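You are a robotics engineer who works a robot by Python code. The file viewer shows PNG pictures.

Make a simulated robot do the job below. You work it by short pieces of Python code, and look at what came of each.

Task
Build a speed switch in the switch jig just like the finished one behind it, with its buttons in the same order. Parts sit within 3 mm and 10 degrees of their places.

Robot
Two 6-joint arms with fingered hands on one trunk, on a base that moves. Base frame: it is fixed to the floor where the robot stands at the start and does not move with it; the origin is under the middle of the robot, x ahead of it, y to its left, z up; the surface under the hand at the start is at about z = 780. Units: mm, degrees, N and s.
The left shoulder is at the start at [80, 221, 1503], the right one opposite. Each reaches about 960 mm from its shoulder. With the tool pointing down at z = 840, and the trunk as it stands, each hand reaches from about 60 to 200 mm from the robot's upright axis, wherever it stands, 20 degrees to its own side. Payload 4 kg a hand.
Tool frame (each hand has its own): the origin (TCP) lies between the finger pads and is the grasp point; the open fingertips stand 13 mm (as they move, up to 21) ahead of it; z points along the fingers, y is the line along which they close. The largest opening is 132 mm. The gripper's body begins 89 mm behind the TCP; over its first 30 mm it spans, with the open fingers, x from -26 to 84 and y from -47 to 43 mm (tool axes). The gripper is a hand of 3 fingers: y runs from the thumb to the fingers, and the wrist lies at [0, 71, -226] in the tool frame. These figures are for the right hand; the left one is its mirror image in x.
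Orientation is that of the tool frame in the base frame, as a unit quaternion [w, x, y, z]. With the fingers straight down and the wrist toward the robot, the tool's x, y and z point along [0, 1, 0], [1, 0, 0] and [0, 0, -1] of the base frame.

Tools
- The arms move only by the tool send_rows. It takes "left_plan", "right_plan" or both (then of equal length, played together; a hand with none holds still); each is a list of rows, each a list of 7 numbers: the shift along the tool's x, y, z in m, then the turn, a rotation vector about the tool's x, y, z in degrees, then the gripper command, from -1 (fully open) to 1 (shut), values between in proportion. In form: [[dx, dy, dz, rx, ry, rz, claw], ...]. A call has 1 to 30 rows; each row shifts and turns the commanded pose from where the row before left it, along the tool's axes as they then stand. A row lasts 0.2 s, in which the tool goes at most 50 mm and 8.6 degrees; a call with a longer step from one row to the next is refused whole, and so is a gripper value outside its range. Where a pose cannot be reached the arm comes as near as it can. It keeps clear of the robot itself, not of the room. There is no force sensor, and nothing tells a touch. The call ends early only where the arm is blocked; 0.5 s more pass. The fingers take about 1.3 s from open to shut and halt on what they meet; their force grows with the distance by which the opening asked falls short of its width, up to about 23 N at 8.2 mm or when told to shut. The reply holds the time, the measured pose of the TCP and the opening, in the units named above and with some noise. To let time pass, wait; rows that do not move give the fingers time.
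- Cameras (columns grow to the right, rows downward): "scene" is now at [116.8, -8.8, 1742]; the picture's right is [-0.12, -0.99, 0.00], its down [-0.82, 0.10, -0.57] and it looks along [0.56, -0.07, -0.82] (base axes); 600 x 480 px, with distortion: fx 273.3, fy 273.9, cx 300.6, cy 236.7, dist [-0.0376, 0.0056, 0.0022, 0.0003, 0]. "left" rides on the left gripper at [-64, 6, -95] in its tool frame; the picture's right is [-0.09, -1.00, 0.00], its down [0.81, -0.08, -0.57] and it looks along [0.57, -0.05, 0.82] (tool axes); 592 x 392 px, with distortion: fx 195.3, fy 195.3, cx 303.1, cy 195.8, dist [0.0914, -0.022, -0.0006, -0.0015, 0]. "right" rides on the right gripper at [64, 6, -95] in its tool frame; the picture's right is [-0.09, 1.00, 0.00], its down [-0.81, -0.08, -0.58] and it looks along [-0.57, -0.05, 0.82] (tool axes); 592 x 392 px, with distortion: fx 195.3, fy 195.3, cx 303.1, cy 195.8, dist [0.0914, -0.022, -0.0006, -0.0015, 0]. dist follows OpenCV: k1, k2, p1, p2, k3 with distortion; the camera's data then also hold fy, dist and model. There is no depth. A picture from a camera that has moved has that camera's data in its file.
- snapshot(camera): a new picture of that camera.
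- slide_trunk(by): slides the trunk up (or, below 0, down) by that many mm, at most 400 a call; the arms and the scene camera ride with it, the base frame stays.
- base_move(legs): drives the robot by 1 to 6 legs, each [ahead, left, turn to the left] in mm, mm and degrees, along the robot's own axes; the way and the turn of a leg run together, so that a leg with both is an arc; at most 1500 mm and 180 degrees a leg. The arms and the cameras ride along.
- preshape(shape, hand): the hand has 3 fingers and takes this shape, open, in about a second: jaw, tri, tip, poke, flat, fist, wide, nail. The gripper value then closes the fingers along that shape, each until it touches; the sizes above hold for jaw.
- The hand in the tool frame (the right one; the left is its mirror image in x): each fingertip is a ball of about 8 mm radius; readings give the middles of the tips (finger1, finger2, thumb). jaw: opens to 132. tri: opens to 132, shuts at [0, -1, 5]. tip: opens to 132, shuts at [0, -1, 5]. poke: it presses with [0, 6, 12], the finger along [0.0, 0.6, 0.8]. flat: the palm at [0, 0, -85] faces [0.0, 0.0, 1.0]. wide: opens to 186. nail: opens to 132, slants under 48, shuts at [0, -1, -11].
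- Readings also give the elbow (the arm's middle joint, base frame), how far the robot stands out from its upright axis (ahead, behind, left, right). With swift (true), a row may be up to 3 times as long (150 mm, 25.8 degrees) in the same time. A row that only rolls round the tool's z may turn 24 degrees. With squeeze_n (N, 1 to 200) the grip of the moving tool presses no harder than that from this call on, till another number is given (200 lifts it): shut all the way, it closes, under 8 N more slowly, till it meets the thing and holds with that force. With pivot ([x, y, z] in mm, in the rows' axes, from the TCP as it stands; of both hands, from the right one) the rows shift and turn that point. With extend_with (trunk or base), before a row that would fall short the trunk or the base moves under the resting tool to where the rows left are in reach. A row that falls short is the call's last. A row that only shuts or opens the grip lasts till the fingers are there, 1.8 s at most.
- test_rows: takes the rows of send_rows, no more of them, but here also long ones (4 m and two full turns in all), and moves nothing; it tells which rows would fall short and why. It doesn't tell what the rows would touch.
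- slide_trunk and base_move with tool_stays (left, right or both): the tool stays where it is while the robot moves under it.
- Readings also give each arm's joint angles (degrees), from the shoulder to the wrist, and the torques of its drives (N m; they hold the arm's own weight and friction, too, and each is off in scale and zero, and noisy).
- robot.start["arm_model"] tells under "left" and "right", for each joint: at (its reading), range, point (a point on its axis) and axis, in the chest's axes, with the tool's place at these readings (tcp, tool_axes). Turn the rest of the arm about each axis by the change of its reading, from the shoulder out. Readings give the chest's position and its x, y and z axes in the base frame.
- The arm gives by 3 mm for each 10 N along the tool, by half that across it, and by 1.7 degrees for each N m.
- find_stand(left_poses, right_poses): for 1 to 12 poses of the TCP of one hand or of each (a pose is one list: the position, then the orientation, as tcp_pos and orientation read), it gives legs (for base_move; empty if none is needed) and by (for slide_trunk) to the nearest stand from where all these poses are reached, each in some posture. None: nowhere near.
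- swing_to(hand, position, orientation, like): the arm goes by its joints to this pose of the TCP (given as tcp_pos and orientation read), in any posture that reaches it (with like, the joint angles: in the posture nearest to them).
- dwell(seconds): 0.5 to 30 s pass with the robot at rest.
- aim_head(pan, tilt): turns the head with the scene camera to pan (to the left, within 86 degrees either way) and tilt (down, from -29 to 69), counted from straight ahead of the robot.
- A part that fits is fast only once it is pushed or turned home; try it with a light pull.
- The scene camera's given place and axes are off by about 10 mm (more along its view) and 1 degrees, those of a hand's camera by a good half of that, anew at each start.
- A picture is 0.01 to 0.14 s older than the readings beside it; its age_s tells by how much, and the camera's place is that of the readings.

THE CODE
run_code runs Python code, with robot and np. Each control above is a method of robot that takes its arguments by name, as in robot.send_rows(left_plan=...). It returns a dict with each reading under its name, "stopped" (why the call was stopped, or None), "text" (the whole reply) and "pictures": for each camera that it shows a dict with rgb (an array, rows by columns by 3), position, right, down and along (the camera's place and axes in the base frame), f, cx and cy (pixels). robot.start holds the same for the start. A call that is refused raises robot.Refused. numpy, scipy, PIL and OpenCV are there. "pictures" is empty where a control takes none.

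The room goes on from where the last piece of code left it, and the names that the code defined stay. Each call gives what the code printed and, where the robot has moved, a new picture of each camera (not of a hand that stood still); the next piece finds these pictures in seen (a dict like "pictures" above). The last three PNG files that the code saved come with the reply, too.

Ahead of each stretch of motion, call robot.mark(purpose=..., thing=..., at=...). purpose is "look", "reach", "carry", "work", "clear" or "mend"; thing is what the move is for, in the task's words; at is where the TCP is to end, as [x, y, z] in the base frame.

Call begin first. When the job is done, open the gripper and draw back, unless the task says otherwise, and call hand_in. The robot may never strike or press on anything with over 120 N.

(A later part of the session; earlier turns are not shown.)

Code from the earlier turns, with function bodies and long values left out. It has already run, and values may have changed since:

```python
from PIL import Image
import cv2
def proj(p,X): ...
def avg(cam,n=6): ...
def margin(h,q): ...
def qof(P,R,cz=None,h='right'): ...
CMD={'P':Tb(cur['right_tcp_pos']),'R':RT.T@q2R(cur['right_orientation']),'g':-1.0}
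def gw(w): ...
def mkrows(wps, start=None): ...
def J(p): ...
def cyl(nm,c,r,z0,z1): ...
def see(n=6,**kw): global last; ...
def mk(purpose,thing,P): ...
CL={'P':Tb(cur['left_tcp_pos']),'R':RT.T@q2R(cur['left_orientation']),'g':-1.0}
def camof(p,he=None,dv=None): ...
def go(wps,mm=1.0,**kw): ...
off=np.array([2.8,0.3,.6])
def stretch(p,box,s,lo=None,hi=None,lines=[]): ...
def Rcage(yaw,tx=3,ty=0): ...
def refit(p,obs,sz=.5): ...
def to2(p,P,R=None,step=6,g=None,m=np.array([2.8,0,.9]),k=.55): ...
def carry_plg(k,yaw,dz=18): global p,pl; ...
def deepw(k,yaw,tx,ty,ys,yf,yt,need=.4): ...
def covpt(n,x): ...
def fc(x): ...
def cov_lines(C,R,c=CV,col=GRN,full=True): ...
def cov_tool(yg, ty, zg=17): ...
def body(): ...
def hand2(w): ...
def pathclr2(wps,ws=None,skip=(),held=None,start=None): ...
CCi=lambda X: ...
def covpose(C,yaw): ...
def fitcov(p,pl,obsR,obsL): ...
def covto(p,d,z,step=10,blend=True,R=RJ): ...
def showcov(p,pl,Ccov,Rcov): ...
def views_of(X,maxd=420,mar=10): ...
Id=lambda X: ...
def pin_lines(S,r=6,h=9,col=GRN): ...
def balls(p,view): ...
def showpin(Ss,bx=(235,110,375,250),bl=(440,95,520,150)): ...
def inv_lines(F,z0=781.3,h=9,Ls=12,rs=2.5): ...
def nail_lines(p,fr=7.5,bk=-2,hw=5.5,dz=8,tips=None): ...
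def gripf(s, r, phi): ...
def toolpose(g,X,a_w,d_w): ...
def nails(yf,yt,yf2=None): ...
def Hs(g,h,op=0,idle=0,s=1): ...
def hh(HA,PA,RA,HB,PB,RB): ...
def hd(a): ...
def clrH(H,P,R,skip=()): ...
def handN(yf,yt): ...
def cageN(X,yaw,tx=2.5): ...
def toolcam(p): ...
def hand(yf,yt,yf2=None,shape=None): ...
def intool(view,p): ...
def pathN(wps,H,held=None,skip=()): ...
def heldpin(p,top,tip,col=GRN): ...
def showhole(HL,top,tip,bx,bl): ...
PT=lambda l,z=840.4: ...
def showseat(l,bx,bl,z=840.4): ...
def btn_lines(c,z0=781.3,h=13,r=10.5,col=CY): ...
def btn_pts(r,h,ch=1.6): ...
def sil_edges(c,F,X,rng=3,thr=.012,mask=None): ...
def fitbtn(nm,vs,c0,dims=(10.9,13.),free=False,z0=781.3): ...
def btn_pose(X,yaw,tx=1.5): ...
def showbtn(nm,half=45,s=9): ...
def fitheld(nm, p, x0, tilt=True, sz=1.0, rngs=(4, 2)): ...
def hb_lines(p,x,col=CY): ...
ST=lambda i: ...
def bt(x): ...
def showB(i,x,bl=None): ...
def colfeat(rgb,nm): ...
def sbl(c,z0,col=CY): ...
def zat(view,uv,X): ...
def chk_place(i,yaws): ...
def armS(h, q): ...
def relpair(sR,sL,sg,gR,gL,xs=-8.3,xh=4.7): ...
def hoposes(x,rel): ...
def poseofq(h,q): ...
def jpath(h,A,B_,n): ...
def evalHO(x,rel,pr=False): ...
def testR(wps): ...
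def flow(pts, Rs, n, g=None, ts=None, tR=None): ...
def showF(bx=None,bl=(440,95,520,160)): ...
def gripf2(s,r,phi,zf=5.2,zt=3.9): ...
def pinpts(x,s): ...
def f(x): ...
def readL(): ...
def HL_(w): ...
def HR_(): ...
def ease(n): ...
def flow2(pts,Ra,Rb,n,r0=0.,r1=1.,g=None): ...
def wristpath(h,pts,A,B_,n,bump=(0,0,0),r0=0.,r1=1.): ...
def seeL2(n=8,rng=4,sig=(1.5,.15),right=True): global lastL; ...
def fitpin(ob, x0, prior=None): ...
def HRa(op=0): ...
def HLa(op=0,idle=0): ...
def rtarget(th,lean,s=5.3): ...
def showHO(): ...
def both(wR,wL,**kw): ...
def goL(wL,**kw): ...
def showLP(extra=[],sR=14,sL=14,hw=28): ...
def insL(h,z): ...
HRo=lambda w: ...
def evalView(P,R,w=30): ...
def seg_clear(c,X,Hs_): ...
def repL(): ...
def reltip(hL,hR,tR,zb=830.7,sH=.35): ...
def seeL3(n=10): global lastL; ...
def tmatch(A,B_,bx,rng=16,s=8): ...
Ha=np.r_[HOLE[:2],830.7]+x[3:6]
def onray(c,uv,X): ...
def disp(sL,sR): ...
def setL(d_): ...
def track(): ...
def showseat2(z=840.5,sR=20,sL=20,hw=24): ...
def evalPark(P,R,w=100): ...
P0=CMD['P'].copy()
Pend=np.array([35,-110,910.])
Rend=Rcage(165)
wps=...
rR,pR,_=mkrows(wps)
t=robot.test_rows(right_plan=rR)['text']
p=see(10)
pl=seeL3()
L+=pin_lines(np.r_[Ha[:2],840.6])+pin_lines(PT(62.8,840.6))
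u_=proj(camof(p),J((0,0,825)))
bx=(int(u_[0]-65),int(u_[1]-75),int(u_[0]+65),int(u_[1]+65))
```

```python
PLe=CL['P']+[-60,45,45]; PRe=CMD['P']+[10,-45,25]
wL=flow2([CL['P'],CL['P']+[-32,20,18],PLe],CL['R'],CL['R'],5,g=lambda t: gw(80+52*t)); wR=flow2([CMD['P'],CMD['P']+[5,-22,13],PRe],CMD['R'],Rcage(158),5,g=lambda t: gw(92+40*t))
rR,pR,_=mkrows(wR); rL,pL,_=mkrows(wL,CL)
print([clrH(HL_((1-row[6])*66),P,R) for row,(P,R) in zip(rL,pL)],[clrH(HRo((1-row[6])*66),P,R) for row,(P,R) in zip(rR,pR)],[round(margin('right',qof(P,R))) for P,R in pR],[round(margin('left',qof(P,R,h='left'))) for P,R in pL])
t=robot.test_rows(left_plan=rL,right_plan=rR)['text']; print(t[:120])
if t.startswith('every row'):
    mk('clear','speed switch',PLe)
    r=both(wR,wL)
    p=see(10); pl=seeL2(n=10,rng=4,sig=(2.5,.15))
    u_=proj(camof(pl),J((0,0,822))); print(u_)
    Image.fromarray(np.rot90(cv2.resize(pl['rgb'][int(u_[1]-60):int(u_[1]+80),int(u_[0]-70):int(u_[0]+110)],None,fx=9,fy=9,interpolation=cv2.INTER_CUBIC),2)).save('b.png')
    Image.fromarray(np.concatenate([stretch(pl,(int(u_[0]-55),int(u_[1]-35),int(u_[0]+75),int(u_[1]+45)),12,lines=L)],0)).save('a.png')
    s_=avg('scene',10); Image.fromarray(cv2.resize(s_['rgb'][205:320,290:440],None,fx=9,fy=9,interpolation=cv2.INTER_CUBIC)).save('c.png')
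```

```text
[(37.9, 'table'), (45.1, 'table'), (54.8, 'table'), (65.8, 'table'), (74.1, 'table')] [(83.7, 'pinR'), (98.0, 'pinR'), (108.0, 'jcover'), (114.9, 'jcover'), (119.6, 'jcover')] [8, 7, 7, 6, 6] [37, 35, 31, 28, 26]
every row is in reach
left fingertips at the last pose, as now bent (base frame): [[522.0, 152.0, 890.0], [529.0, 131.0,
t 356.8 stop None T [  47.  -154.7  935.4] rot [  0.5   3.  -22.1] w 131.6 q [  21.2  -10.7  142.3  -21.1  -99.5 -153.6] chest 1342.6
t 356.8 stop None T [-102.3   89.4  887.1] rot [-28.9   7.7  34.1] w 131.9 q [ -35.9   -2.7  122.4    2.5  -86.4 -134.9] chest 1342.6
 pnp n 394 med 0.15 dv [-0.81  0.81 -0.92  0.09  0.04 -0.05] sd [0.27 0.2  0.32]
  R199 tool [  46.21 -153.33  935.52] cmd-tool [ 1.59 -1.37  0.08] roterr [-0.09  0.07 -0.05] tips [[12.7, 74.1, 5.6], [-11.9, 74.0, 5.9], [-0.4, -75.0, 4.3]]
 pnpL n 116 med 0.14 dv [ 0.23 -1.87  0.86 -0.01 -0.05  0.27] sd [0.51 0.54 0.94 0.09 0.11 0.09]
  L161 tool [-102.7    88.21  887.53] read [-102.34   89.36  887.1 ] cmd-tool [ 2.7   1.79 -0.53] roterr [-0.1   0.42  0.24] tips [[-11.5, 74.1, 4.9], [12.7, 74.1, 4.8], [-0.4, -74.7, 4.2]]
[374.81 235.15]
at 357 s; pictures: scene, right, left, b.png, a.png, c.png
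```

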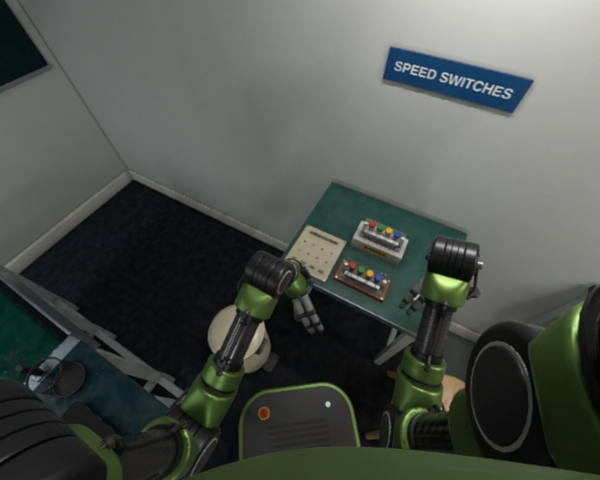

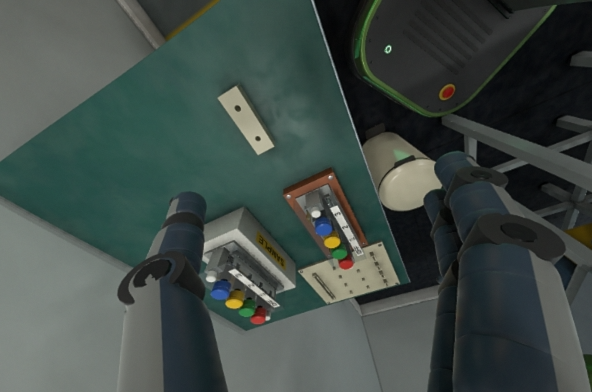

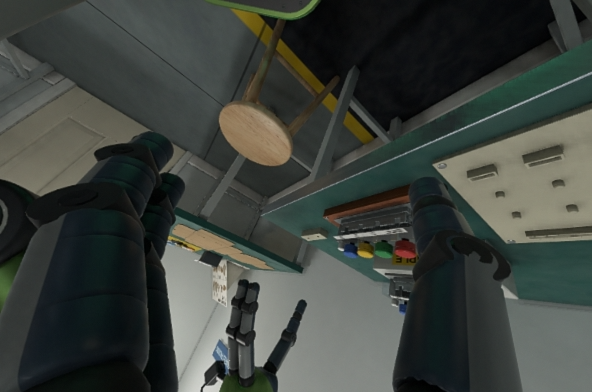

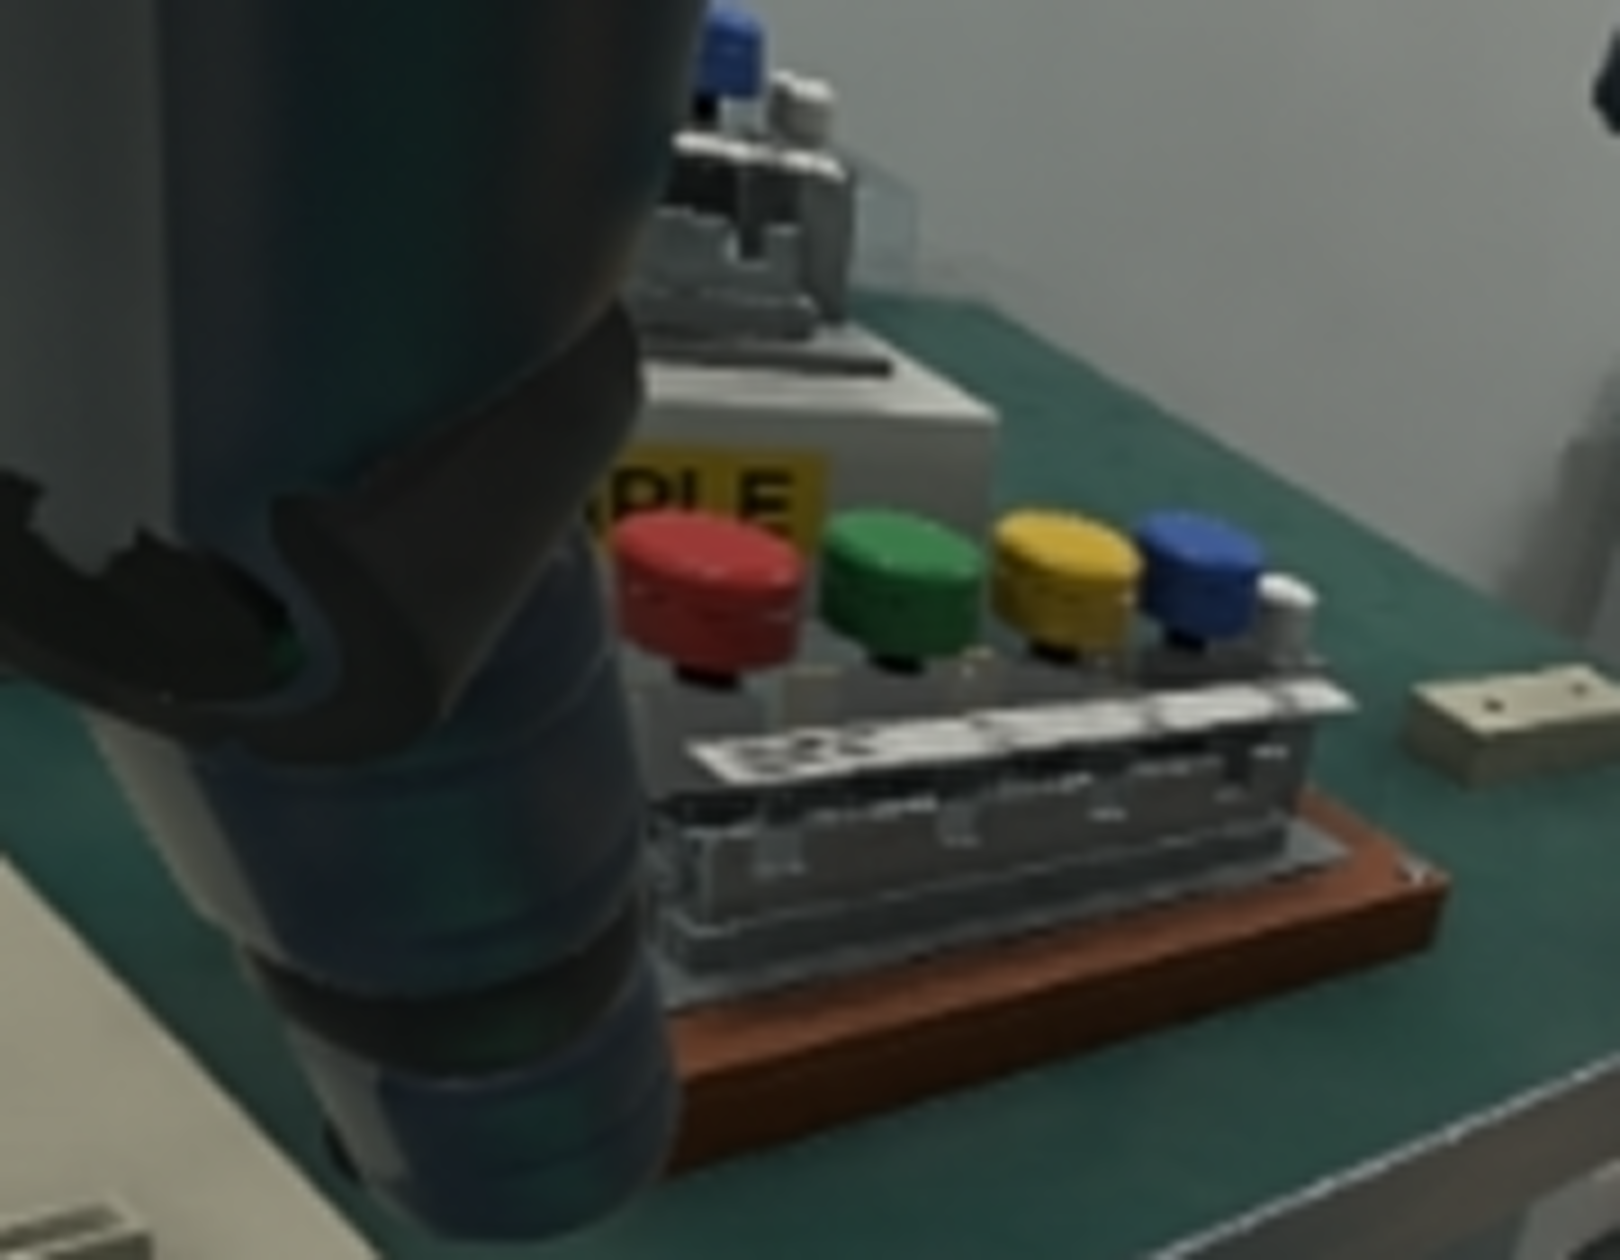

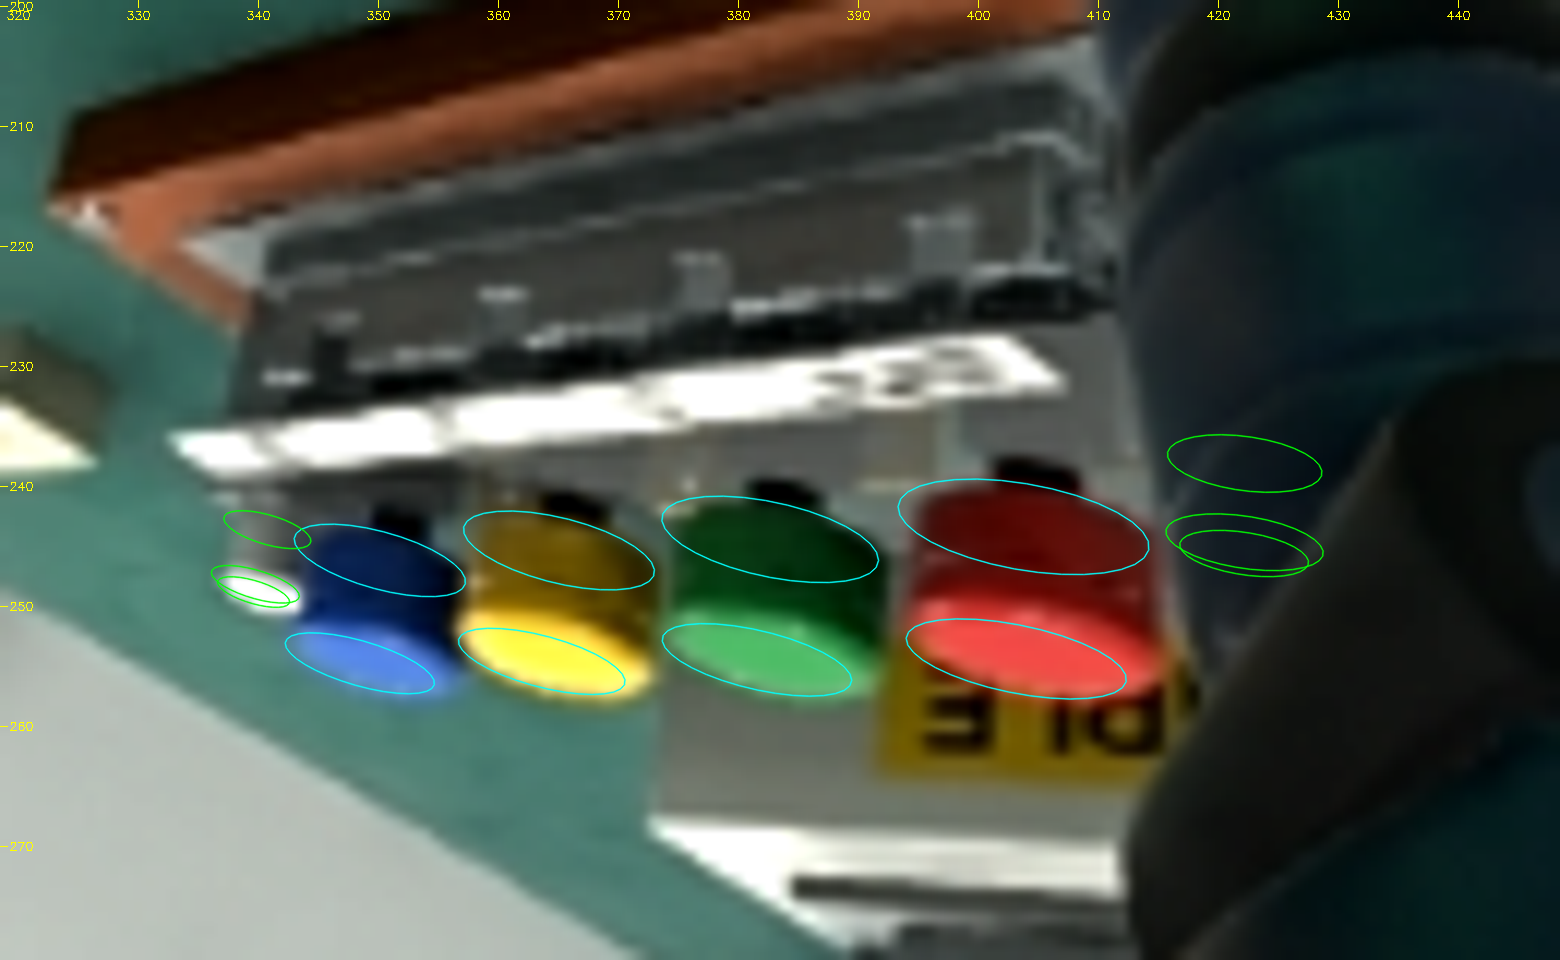

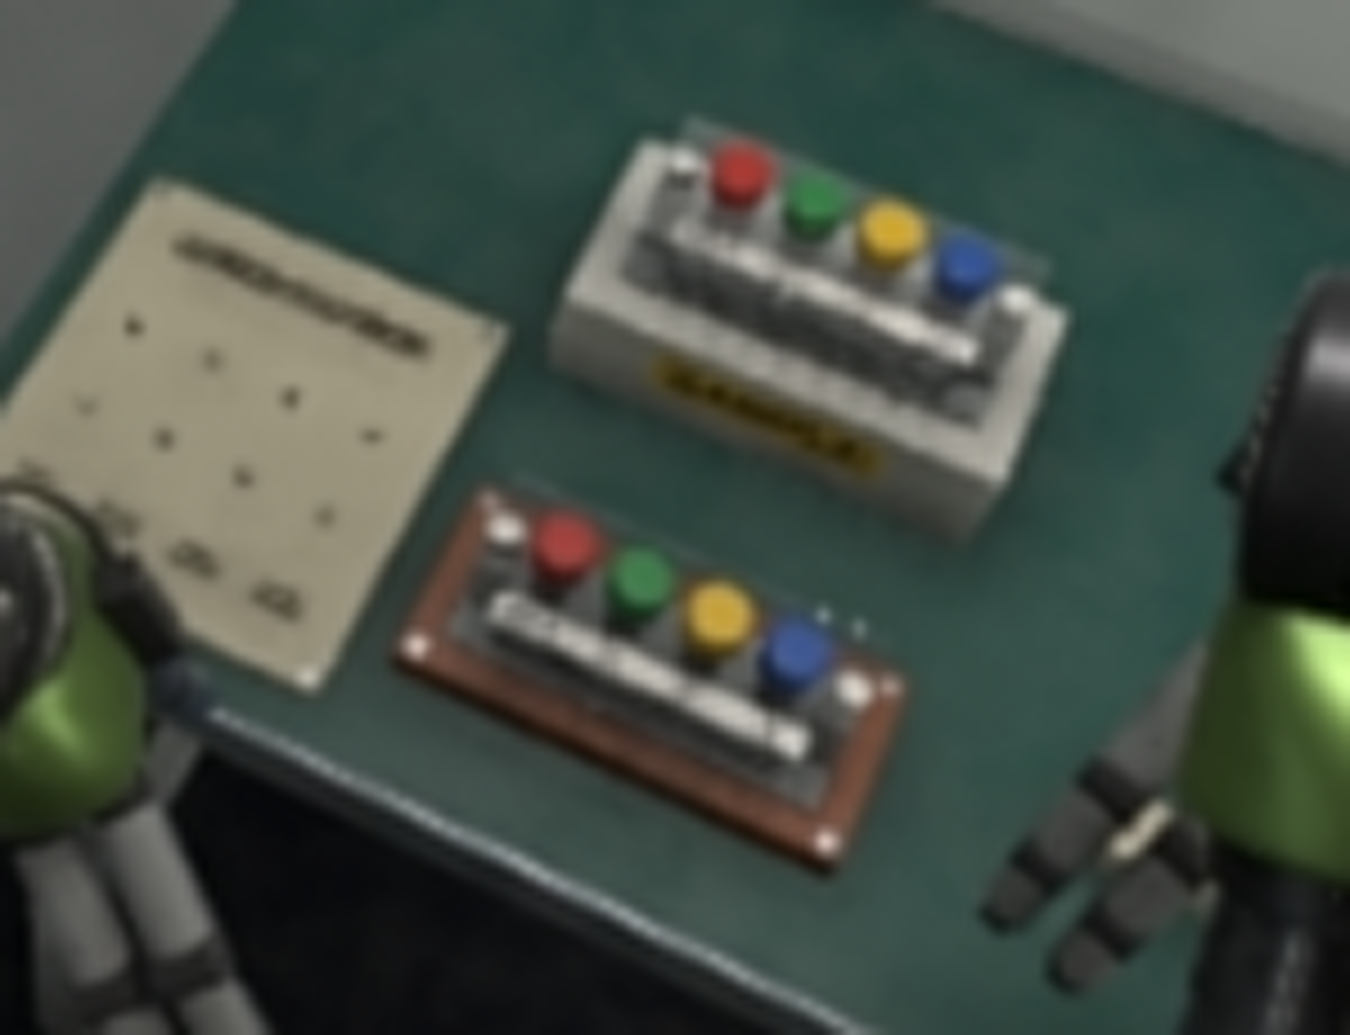

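Request:
hand_in()

```text
Handed in.
```

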